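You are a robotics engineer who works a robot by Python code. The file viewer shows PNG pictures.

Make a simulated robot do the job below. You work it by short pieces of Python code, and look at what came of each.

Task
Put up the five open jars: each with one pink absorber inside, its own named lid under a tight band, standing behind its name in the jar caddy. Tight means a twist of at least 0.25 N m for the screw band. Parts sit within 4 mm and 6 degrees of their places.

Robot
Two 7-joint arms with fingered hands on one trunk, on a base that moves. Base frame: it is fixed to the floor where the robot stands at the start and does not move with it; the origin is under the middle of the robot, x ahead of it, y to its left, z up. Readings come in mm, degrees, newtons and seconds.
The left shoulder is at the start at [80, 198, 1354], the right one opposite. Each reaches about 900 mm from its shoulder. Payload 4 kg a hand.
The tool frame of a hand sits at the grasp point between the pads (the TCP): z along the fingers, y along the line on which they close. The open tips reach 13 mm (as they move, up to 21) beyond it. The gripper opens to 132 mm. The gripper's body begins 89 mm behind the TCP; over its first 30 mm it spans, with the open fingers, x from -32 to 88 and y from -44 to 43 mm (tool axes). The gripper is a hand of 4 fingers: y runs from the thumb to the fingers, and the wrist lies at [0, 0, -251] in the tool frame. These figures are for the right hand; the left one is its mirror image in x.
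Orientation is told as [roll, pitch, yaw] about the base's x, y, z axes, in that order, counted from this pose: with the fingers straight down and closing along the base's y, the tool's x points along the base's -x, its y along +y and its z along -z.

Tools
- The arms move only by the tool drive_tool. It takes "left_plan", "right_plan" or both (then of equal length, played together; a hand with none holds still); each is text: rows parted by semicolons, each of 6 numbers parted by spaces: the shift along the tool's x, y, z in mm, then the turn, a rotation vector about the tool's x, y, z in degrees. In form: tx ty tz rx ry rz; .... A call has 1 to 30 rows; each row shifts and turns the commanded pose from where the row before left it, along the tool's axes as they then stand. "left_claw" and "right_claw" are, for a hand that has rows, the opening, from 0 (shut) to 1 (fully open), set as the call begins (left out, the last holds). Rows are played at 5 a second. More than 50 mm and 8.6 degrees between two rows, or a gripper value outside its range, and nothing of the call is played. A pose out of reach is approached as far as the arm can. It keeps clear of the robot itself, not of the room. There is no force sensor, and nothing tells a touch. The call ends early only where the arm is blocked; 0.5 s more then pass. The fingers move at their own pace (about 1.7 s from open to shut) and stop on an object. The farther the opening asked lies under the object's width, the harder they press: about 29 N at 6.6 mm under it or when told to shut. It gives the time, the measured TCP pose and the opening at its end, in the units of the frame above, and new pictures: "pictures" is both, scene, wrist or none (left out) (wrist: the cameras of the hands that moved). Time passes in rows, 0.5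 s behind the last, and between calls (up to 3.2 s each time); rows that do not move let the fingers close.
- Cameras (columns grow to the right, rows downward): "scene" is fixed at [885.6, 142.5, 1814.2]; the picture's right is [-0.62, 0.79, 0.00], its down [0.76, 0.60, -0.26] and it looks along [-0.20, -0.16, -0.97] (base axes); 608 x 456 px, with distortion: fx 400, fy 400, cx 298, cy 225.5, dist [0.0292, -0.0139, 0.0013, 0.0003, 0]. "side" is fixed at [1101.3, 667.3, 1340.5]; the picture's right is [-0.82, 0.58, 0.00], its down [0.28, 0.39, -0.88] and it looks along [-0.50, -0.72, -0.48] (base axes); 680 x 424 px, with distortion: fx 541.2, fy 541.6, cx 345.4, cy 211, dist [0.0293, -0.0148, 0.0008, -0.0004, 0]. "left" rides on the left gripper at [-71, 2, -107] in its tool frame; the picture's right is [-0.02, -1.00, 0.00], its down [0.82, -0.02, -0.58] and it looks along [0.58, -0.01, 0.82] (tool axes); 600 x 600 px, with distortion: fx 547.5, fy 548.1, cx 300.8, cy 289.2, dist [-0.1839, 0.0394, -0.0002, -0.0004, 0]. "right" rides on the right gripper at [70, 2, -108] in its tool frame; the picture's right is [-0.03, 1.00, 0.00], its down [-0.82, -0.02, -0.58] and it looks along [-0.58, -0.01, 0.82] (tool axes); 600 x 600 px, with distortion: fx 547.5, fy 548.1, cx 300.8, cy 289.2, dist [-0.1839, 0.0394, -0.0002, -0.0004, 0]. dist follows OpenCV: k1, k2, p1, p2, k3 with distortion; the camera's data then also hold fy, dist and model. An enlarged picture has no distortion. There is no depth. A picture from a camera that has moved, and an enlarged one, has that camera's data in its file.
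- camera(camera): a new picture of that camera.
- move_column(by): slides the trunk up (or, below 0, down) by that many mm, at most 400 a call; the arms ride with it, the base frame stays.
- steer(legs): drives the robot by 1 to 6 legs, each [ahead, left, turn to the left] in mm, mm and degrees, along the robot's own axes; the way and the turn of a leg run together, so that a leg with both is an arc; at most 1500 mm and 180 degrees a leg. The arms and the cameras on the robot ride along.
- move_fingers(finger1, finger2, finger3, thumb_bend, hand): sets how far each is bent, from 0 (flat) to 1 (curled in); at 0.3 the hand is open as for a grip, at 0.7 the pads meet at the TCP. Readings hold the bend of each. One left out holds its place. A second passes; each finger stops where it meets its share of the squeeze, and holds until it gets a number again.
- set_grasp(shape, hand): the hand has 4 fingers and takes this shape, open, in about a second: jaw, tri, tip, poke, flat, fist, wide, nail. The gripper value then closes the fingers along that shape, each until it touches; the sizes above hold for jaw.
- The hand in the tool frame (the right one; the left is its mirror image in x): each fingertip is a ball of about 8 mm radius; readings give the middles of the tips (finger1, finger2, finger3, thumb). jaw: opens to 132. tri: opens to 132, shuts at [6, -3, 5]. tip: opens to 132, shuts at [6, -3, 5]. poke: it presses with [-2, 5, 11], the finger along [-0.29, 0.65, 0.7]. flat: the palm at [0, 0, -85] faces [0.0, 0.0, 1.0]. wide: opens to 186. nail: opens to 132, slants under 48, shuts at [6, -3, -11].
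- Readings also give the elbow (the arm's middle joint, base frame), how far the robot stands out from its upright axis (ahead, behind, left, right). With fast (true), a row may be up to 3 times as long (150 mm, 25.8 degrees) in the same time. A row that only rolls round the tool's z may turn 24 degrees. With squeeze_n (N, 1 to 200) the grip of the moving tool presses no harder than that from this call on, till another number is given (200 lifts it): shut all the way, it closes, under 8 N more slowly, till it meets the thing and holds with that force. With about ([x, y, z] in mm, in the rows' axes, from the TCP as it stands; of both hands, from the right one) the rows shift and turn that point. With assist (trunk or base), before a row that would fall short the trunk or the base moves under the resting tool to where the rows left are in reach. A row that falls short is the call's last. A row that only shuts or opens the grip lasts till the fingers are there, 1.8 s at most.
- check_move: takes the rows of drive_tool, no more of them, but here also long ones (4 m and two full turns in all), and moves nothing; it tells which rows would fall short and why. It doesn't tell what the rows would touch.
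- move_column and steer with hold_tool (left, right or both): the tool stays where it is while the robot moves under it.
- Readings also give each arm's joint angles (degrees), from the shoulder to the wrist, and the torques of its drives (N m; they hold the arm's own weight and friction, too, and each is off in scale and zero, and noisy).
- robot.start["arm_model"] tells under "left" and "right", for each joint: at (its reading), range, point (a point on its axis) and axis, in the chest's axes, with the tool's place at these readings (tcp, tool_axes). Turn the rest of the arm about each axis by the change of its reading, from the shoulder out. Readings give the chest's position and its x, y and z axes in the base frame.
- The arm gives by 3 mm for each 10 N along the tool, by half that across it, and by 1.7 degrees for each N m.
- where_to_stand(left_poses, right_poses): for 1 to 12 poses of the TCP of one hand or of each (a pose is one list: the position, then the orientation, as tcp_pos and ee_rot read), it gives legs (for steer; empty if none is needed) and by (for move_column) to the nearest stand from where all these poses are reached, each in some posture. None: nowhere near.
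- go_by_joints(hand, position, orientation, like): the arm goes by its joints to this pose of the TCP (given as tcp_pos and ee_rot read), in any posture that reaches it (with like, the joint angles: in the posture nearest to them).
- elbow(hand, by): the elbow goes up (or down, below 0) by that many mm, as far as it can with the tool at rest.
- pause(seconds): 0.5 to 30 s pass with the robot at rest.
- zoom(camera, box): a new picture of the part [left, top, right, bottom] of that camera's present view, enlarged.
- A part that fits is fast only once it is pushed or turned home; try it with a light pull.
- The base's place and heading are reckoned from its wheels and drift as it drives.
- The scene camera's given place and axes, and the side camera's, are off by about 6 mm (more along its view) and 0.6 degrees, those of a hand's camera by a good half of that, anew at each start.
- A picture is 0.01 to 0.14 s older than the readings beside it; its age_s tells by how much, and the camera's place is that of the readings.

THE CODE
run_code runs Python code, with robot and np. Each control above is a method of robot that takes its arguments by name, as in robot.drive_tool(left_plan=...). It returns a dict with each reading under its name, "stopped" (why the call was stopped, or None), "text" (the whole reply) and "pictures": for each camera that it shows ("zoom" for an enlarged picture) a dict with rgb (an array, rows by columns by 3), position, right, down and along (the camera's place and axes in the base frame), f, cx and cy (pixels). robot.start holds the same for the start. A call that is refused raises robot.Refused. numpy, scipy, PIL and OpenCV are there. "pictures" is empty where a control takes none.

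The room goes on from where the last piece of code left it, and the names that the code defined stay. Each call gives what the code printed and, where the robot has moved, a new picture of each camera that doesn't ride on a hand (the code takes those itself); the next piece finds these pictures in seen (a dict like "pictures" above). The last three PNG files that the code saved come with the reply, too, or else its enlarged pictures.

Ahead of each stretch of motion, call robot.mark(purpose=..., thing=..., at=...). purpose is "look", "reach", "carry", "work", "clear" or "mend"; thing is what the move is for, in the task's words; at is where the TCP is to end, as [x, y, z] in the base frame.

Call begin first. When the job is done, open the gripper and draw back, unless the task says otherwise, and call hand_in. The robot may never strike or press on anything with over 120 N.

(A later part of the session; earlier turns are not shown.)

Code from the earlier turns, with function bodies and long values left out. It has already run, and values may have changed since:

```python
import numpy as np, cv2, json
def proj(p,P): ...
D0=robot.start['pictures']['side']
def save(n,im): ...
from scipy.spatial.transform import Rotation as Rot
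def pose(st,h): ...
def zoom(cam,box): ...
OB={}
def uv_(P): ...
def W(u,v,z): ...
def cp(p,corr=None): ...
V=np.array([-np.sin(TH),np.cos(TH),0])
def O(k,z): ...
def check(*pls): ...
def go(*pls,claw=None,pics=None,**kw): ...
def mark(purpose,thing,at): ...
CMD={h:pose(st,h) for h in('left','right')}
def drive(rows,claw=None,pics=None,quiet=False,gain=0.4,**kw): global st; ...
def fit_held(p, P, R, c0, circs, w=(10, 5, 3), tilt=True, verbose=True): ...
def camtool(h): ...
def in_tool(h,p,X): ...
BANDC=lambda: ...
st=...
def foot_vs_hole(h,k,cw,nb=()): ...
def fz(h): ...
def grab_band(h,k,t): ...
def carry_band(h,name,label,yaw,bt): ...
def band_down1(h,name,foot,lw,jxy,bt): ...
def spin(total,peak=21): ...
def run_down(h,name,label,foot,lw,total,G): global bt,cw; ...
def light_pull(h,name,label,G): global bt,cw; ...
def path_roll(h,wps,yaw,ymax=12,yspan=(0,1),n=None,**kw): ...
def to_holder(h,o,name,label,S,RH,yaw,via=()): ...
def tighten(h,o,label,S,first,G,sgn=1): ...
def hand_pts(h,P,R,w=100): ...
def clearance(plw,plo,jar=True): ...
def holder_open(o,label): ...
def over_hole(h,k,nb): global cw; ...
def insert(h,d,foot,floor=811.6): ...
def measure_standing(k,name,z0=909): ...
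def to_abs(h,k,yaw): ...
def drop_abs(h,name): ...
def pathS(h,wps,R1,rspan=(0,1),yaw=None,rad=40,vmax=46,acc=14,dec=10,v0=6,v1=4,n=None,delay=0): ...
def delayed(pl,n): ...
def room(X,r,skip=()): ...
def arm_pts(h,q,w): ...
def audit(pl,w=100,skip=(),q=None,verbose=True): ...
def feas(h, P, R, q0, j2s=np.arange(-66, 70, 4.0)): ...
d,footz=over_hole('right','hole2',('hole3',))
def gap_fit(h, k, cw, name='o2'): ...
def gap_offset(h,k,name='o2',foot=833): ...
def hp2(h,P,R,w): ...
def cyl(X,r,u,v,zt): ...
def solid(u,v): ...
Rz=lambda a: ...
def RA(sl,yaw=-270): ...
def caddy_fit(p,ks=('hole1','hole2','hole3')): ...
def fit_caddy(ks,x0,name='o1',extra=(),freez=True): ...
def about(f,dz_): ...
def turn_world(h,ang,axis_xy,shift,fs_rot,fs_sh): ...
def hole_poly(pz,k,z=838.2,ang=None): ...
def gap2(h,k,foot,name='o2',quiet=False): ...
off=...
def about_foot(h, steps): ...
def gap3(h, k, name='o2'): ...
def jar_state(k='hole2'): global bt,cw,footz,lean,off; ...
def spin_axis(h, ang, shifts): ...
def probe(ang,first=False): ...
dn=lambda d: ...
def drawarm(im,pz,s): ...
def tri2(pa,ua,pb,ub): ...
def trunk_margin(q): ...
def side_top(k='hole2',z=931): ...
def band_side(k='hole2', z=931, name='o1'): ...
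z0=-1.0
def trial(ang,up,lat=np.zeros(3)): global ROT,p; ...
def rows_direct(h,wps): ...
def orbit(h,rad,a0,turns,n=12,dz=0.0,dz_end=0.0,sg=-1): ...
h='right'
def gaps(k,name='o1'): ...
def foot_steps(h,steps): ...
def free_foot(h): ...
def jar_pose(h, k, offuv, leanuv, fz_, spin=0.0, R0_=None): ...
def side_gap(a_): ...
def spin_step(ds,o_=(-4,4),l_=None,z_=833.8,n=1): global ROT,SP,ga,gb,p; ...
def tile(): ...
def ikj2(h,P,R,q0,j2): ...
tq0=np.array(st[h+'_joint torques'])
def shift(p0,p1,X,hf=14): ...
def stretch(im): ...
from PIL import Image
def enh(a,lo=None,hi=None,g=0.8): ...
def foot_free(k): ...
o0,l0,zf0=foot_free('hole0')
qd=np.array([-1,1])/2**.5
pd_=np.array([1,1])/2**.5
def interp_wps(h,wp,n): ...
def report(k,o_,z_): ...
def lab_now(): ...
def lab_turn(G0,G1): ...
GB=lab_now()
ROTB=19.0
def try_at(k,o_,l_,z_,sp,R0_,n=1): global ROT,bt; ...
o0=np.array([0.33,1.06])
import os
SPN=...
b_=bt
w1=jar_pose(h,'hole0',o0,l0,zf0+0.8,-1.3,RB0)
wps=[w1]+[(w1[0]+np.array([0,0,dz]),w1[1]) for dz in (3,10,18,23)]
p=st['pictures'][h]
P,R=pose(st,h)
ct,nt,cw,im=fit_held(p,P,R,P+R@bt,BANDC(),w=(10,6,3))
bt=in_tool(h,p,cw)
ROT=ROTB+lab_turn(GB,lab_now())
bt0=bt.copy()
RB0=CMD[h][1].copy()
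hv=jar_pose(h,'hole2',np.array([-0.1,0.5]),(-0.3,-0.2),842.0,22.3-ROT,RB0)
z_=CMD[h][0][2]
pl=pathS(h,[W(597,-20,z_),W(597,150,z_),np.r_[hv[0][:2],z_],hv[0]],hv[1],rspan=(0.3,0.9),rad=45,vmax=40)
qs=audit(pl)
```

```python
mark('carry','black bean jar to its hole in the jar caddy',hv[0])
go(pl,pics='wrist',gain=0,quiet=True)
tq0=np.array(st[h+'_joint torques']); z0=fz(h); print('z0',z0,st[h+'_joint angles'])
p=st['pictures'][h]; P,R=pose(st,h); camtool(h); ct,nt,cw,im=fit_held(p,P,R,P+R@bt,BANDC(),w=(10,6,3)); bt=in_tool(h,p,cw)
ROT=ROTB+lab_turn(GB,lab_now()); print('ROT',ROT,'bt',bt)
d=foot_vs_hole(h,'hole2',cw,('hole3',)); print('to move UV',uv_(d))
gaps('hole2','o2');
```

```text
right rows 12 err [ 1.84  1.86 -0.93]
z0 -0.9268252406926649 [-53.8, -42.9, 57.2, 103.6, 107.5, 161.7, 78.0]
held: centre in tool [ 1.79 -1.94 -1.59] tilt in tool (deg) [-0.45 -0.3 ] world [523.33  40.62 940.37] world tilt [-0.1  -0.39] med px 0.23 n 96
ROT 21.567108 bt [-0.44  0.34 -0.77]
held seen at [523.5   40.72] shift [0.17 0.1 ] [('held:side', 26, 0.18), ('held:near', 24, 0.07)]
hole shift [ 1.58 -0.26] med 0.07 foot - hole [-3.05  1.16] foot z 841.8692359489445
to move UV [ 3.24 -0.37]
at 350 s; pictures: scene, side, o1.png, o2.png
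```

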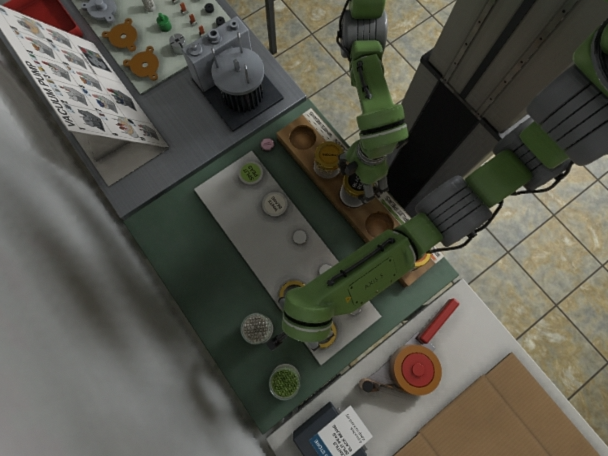

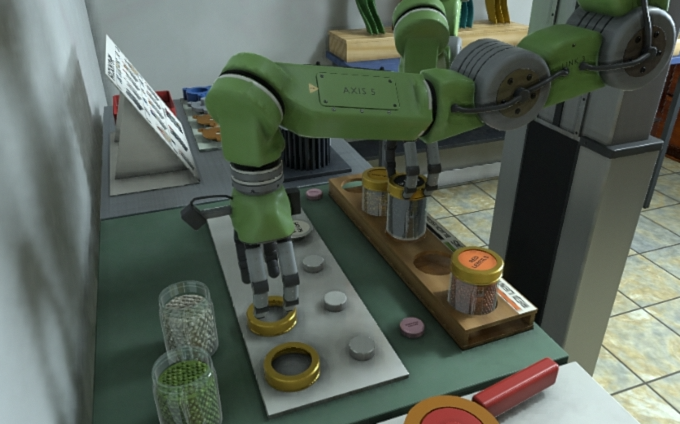

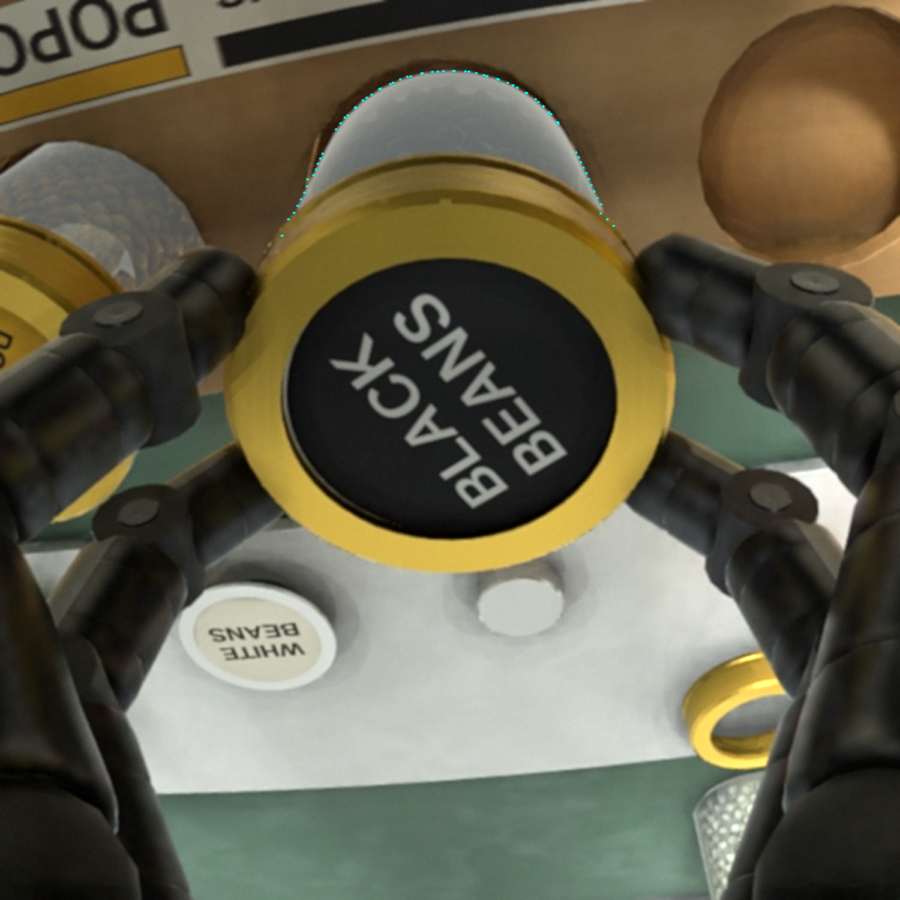

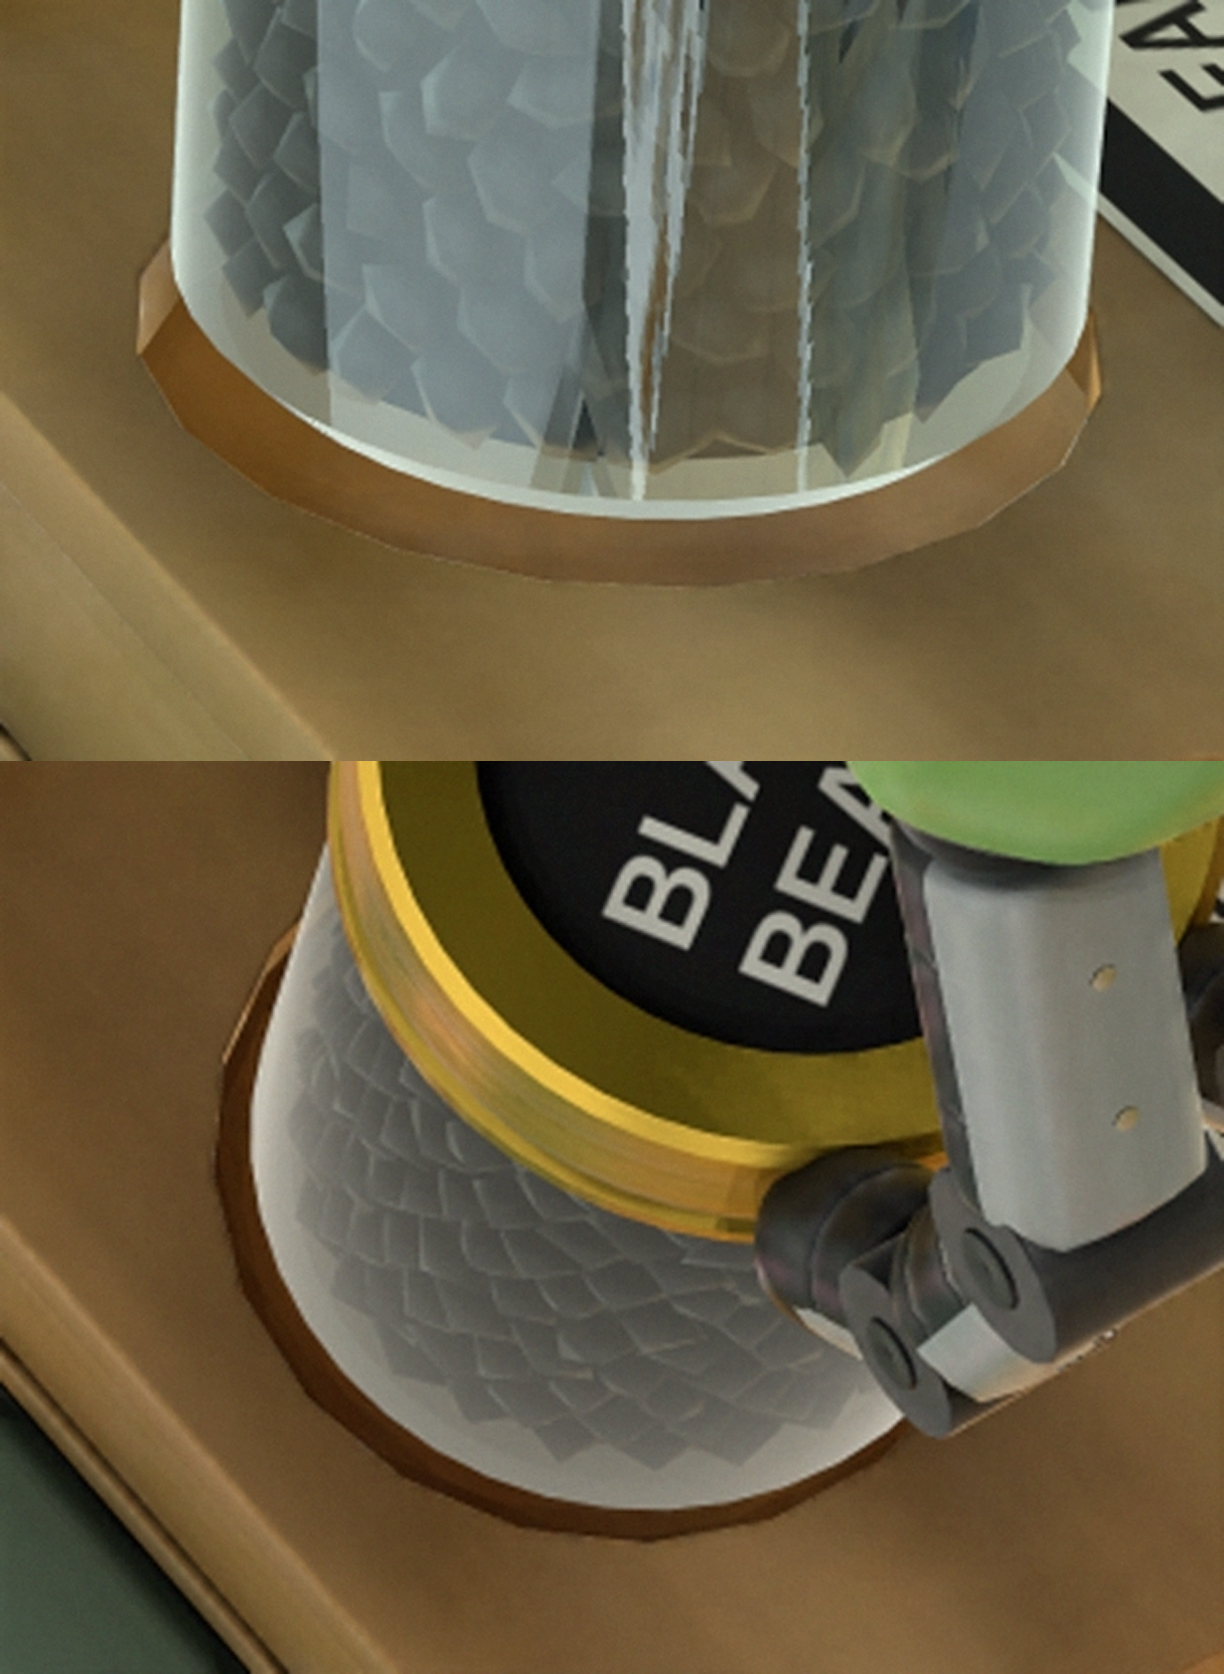

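```python
mark('carry','black bean jar into its hole in the jar caddy',O('hole2',908))
Pc,Rc=CMD[h]; R1=Rz(22.3-ROT)@Rc; P1=Pc-1.2*V
wps=[(P1+np.array([0,0,-dz]),R1) for dz in (2,5,8,11,13.5)]
drive({h:rows_direct(h,wps)},pics='wrist',gain=0,quiet=True)
report('hole2',np.zeros(2),828.5); ROT=ROTB+lab_turn(GB,lab_now()); print('ROT',ROT)
gaps('hole2','o1');
```

```text
cmd p,q 0.0 0.0 z 828.5 | jar p -0.98 q 0.39 foot 833.4 lean [-0.1 -0.1] give 5.6 dyaw -0.32 dtq [-1.2 -2.9 -6.9 -2.5 -0.1 -0.2 -0.1] bt [-0.4  0.3 -1.4]
ROT 21.964203
at 351 s; pictures: scene, side, o2.png, o3.png, o1.png
```

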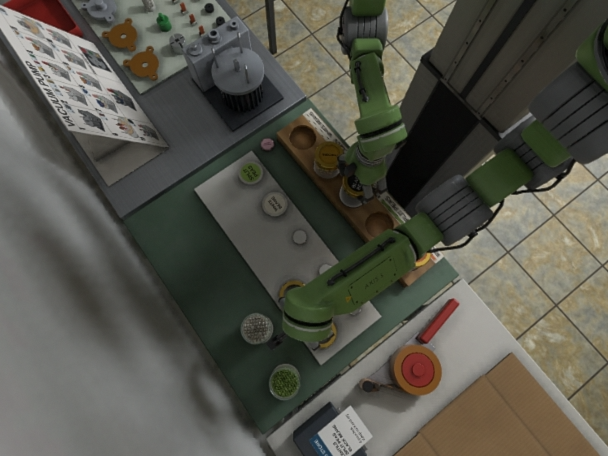

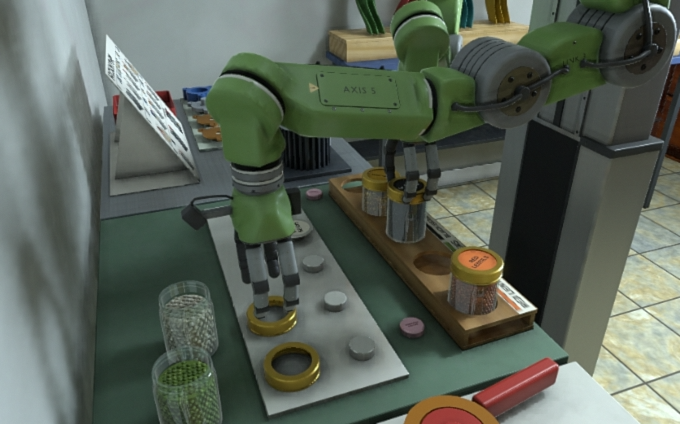

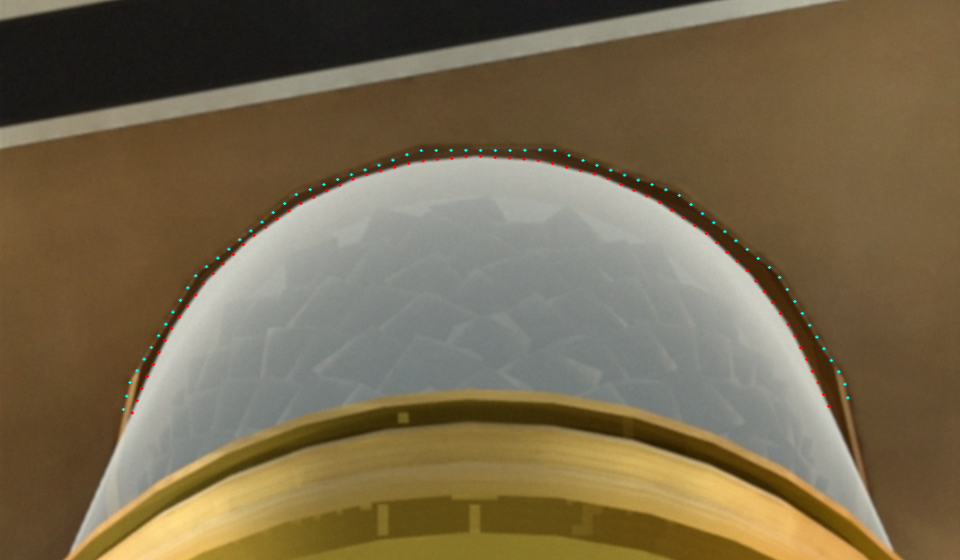

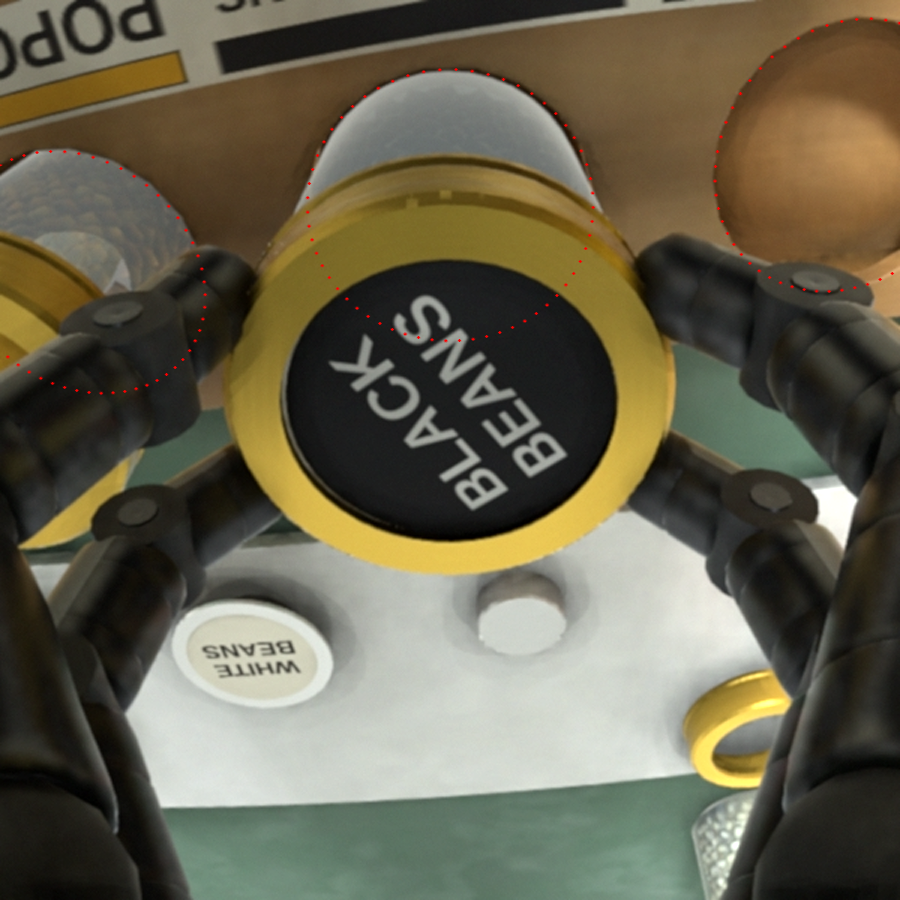

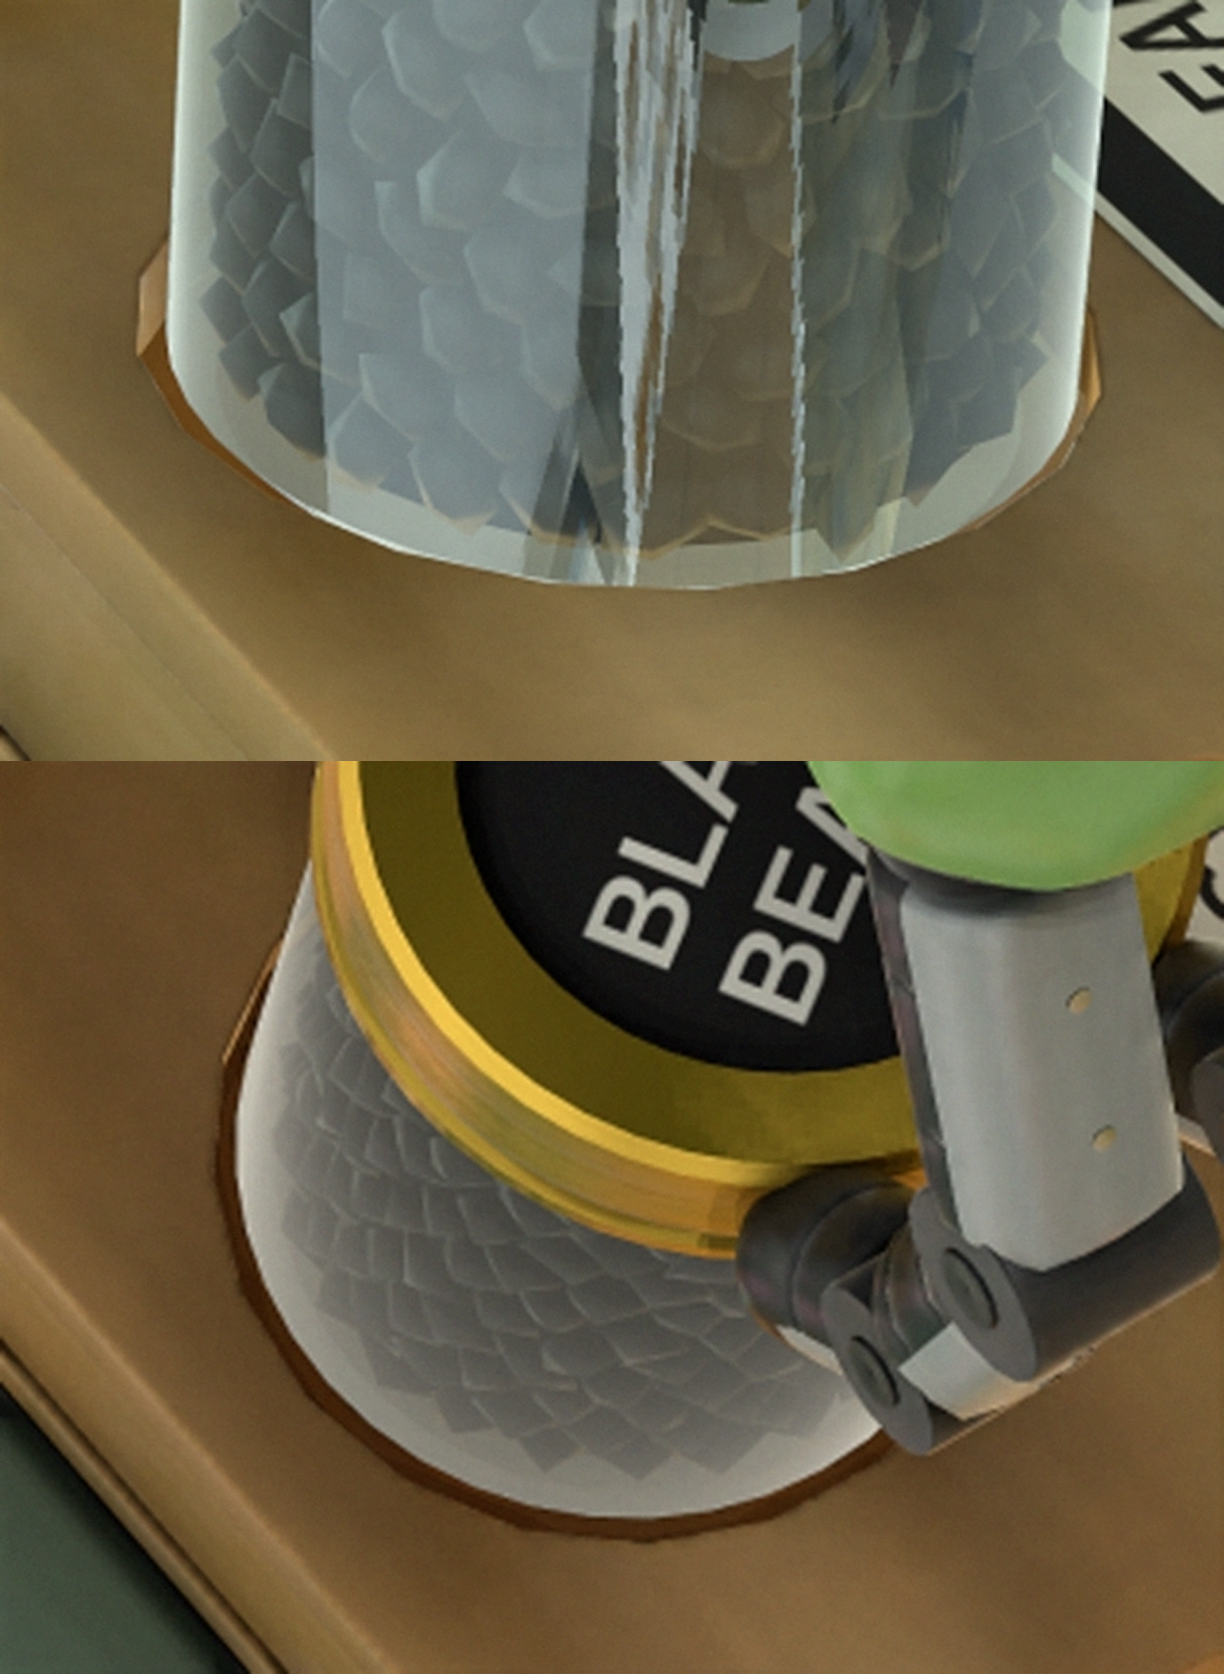

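```python
mark('mend','black bean jar caught at the mouth of its hole',O('hole2',908))
RB0=CMD[h][1].copy(); ROT0=ROT+0.3; bt0=np.array([-0.44,0.34,-0.77])
of,lf,zf=foot_free('hole2'); print('free foot now',of,lf,zf,'pq',of@pd_,of@qd)
Pc,Rc=CMD[h]
drive({h:rows_direct(h,[(Pc+np.array([0,0,dz]),Rc) for dz in (5,8.5)])},pics='wrist',gain=0,quiet=True)
report('hole2',of,zf+8.5); ROT=ROTB+lab_turn(GB,lab_now()); print('ROT',ROT)
gaps('hole2','o1');
```

```text
free foot now [-0.21 -0.74] [-0.3 -0.2] 829.1606245160231 pq -0.6711772893500486 -0.3736453068689048
cmd p,q -0.7 -0.4 z 837.7 | jar p -0.72 q -0.38 foot 836.6 lean [-0.2 -0.2] give 0.6 dyaw -0.22 dtq [-1.3 -0.3 -0.2 -0.4 -0.1 -0.   0. ] bt [-0.4  0.3 -0.9]
ROT 22.30188
at 352 s; pictures: scene, side, o2.png, o3.png, o1.png
```

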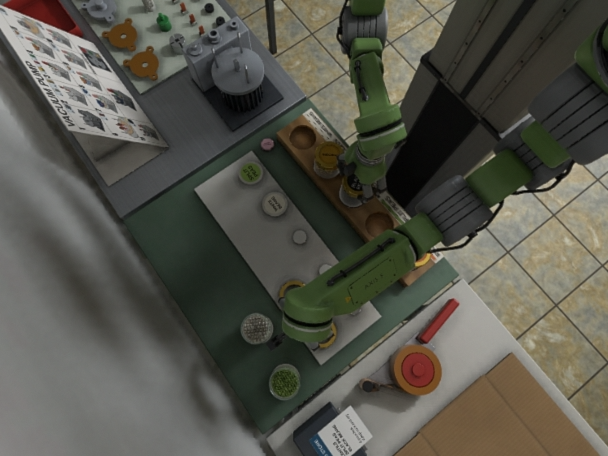

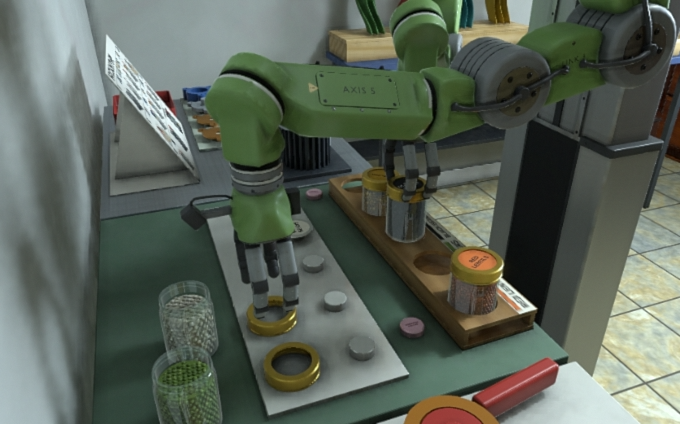

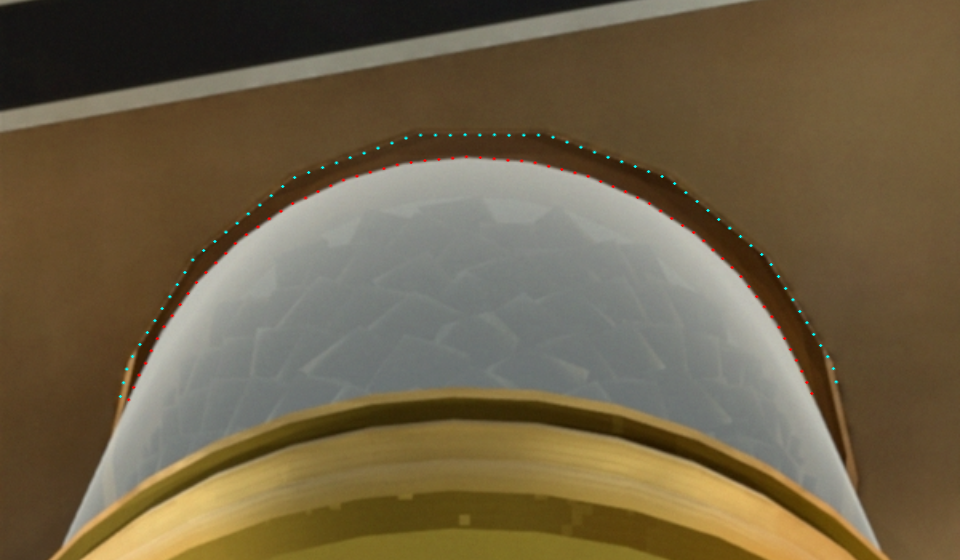

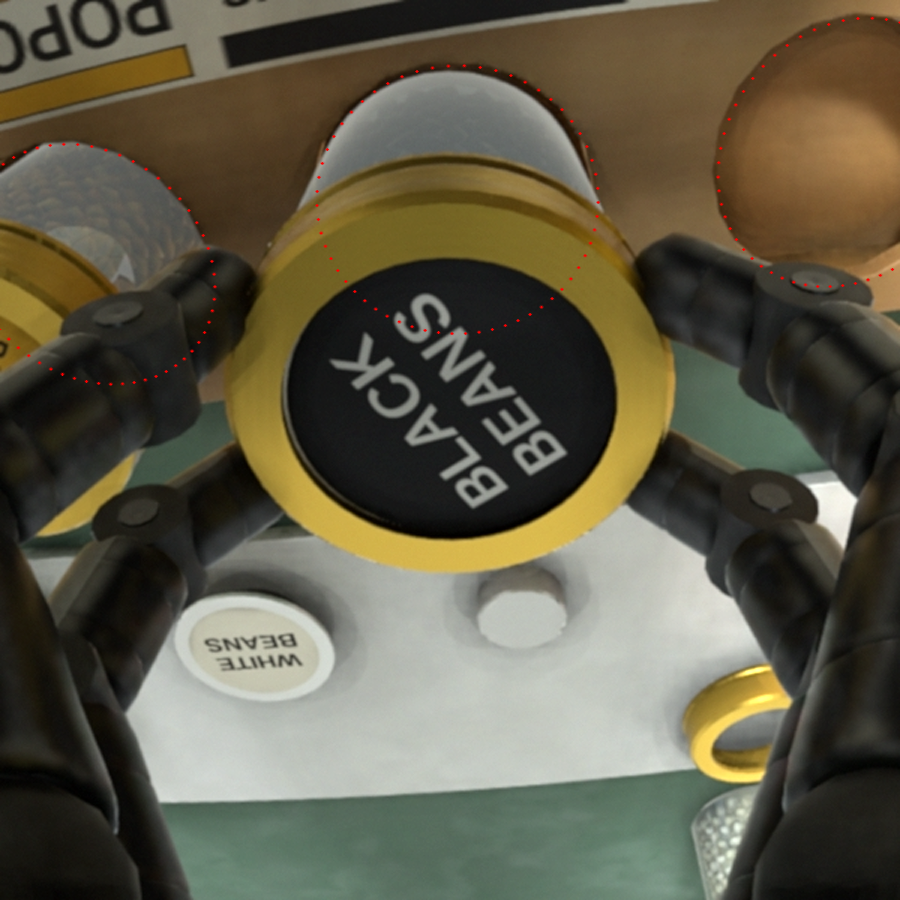

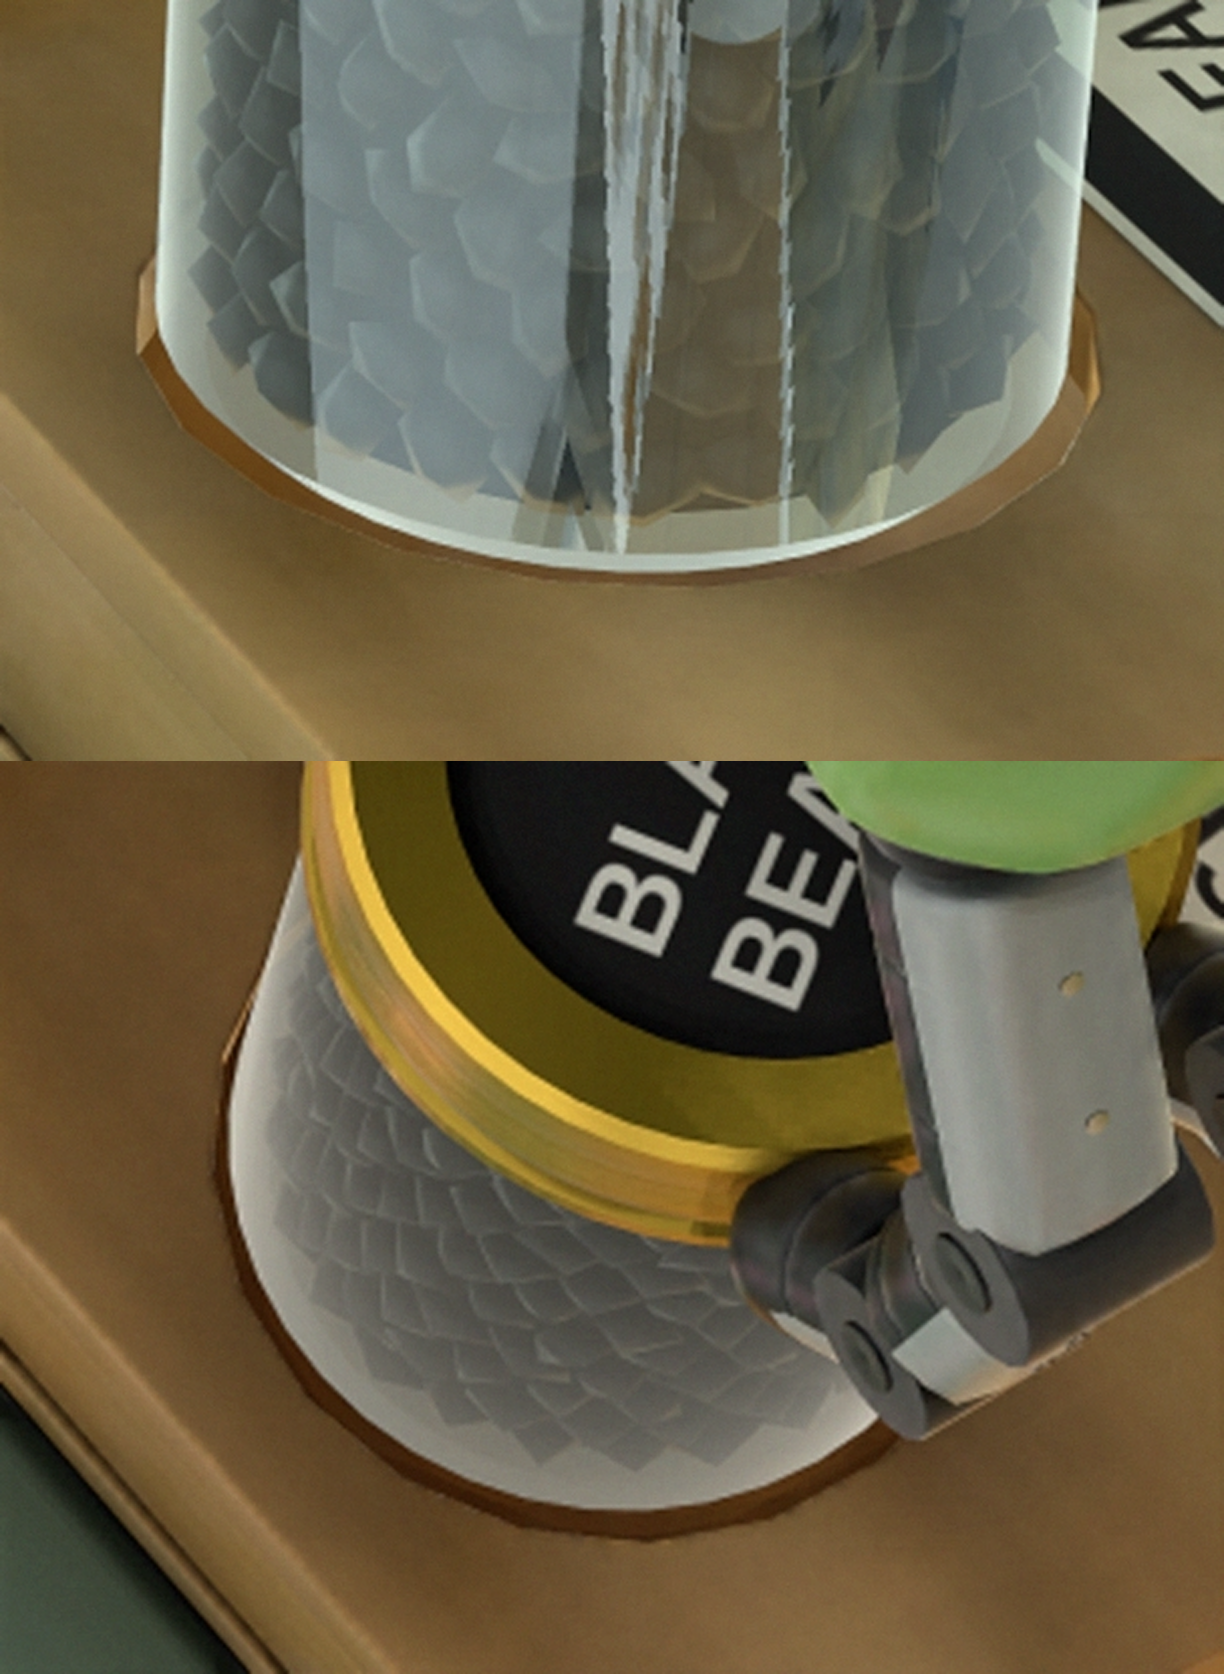

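```python
RB0=CMD[h][1].copy(); ROT0=ROT; z0=-0.5; PK=[]
def peck(p_,q_,rot,l_=(-0.1,0.0),zup=837.7,zdn=831.0,k='hole2'):
    global bt,ROT
    o_=p_*pd_+q_*qd; b_=bt; bt=bt0
    up=jar_pose(h,k,o_,l_,zup,rot-ROT0,RB0); mid=jar_pose(h,k,o_,l_,0.5*(zup+zdn)-0.7,rot-ROT0,RB0); dn=jar_pose(h,k,o_,l_,zdn,rot-ROT0,RB0)
    zf=foot_free(k)[2]; bt=b_; wps=[]; Pc,Rc=CMD[h]
    if zf<zup-1: wps.append((Pc+np.array([0,0,zup-zf]),Rc))
    n=int(np.ceil(np.degrees(Rot.from_matrix(Rc.T@up[1]).magnitude())/8.3)); P0=wps[-1][0] if wps else Pc; rv=Rot.from_matrix(Rc.T@up[1]).as_rotvec(); n=max(n,1)
    wps+=[(P0+(up[0]-P0)*(i+1)/n,Rc@Rot.from_rotvec(rv*(i+1)/n).as_matrix()) for i in range(n)]+[up,mid,dn]
    drive({h:rows_direct(h,wps)},pics='wrist',gain=0,quiet=True); report(k,o_,zdn); ROT=ROTB+lab_turn(GB,lab_now())
    o=uv_(off); load=tq0[2]-st[h+'_joint torques'][2]
    PK.append((round(ROT,1),round(o@pd_,2),round(o@qd,2),round(footz,1),round(load,1))); print('   ROT %.1f load(j3) %.1f'%(ROT,load))
    return footz<831.6 and load<2.0
print(peck(0.35,0.45,22.3,l_=(0.3,1.3)))
gaps('hole2','o1'); os.remove('o3.png')
```

```text
cmd p,q 0.3 0.4 z 831.0 | jar p 0.55 q -0.06 foot 833.2 lean [-0.1  1.5] give 3.6 dyaw -0.21 dtq [-0.8 -1.2 -2.7 -1.3  0.   0.1 -0. ] bt [-0.5  0.4 -0.7]
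   ROT 22.6 load(j3) 2.7
False
at 354 s; pictures: scene, side, o2.png, o1.png
```

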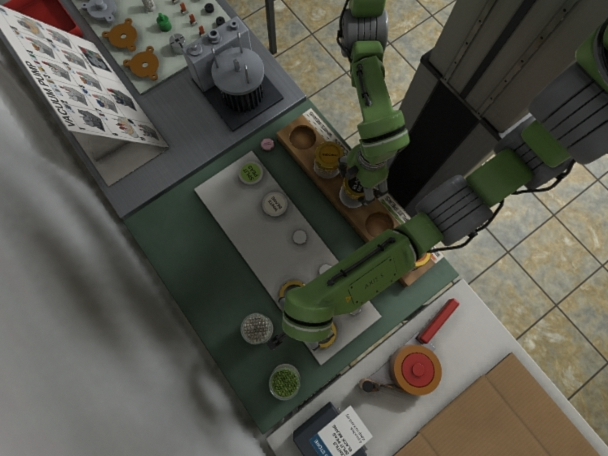

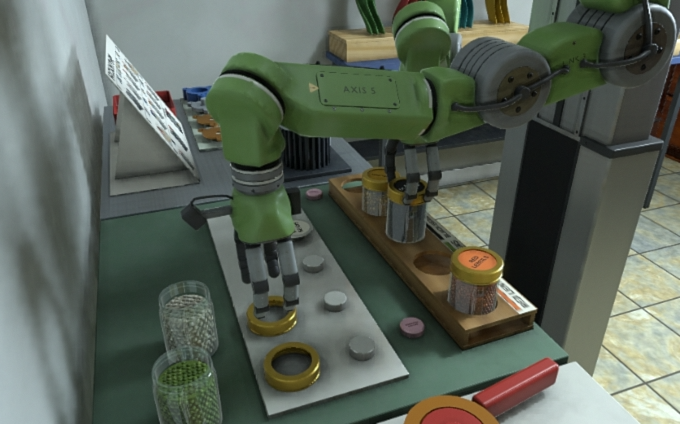

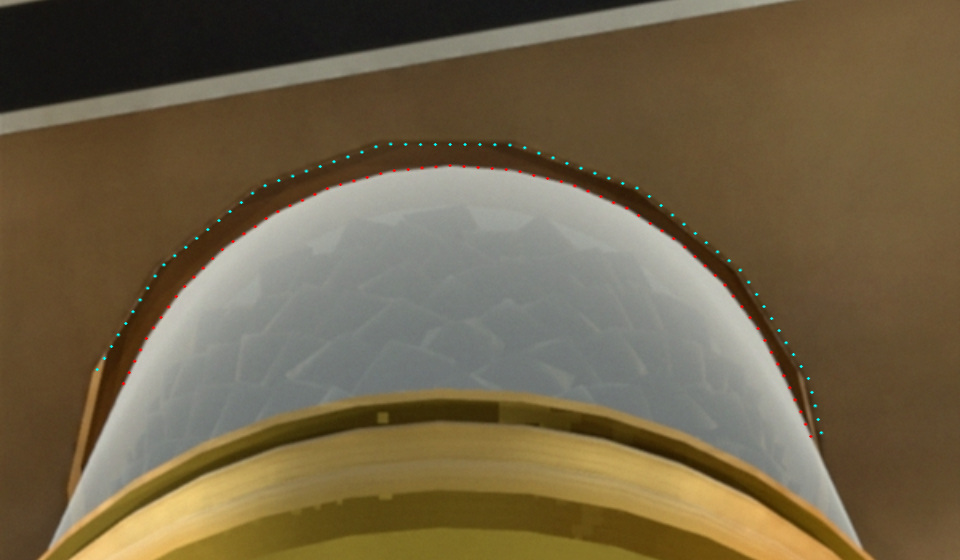

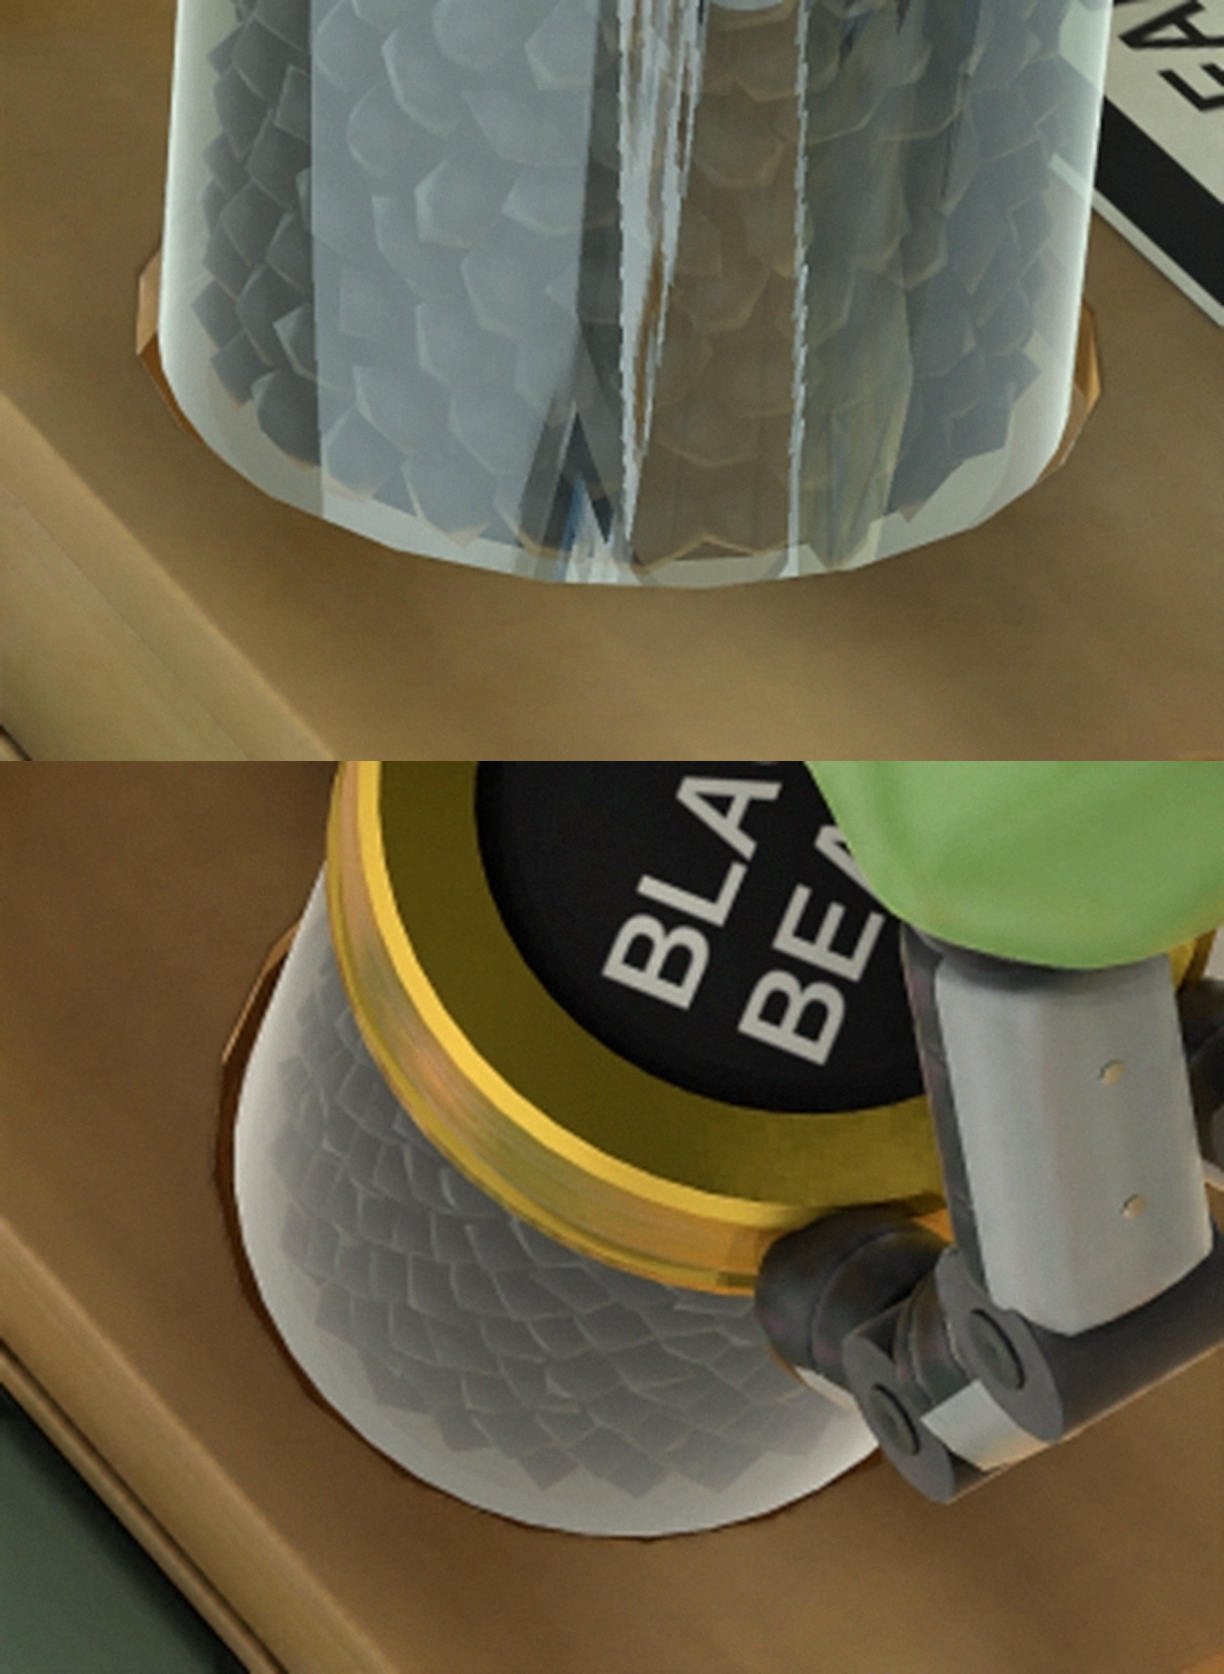

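```python
ims=[]
for k,zc in (('hole2',880),('hole1',865),('hole4',865)):
    u,v=proj(cp(D0),O(k,zc))[0]; hf=42 if k!='hole4' else 48
    acc=np.mean([zoom('side',[u-hf*1.6,v-hf,u+hf*1.6,v+hf])['rgb'].astype(float) for i in range(4)],0); a_=enh(acc,5,150)[:,160:520]
    ims.append(cv2.resize(a_,None,fx=1.6,fy=1.6,interpolation=cv2.INTER_CUBIC))
save('o1',np.hstack(ims))
ims=[]
for k in ('hole1','hole4'):
    ga,gb=gaps(k,'o2'); ims.append(np.array(Image.open('o2.png')))
save('o2',cv2.resize(np.hstack(ims),None,fx=0.62,fy=0.62,interpolation=cv2.INTER_AREA))
```

```text
at 354 s; pictures: o1.png, o2.png
```

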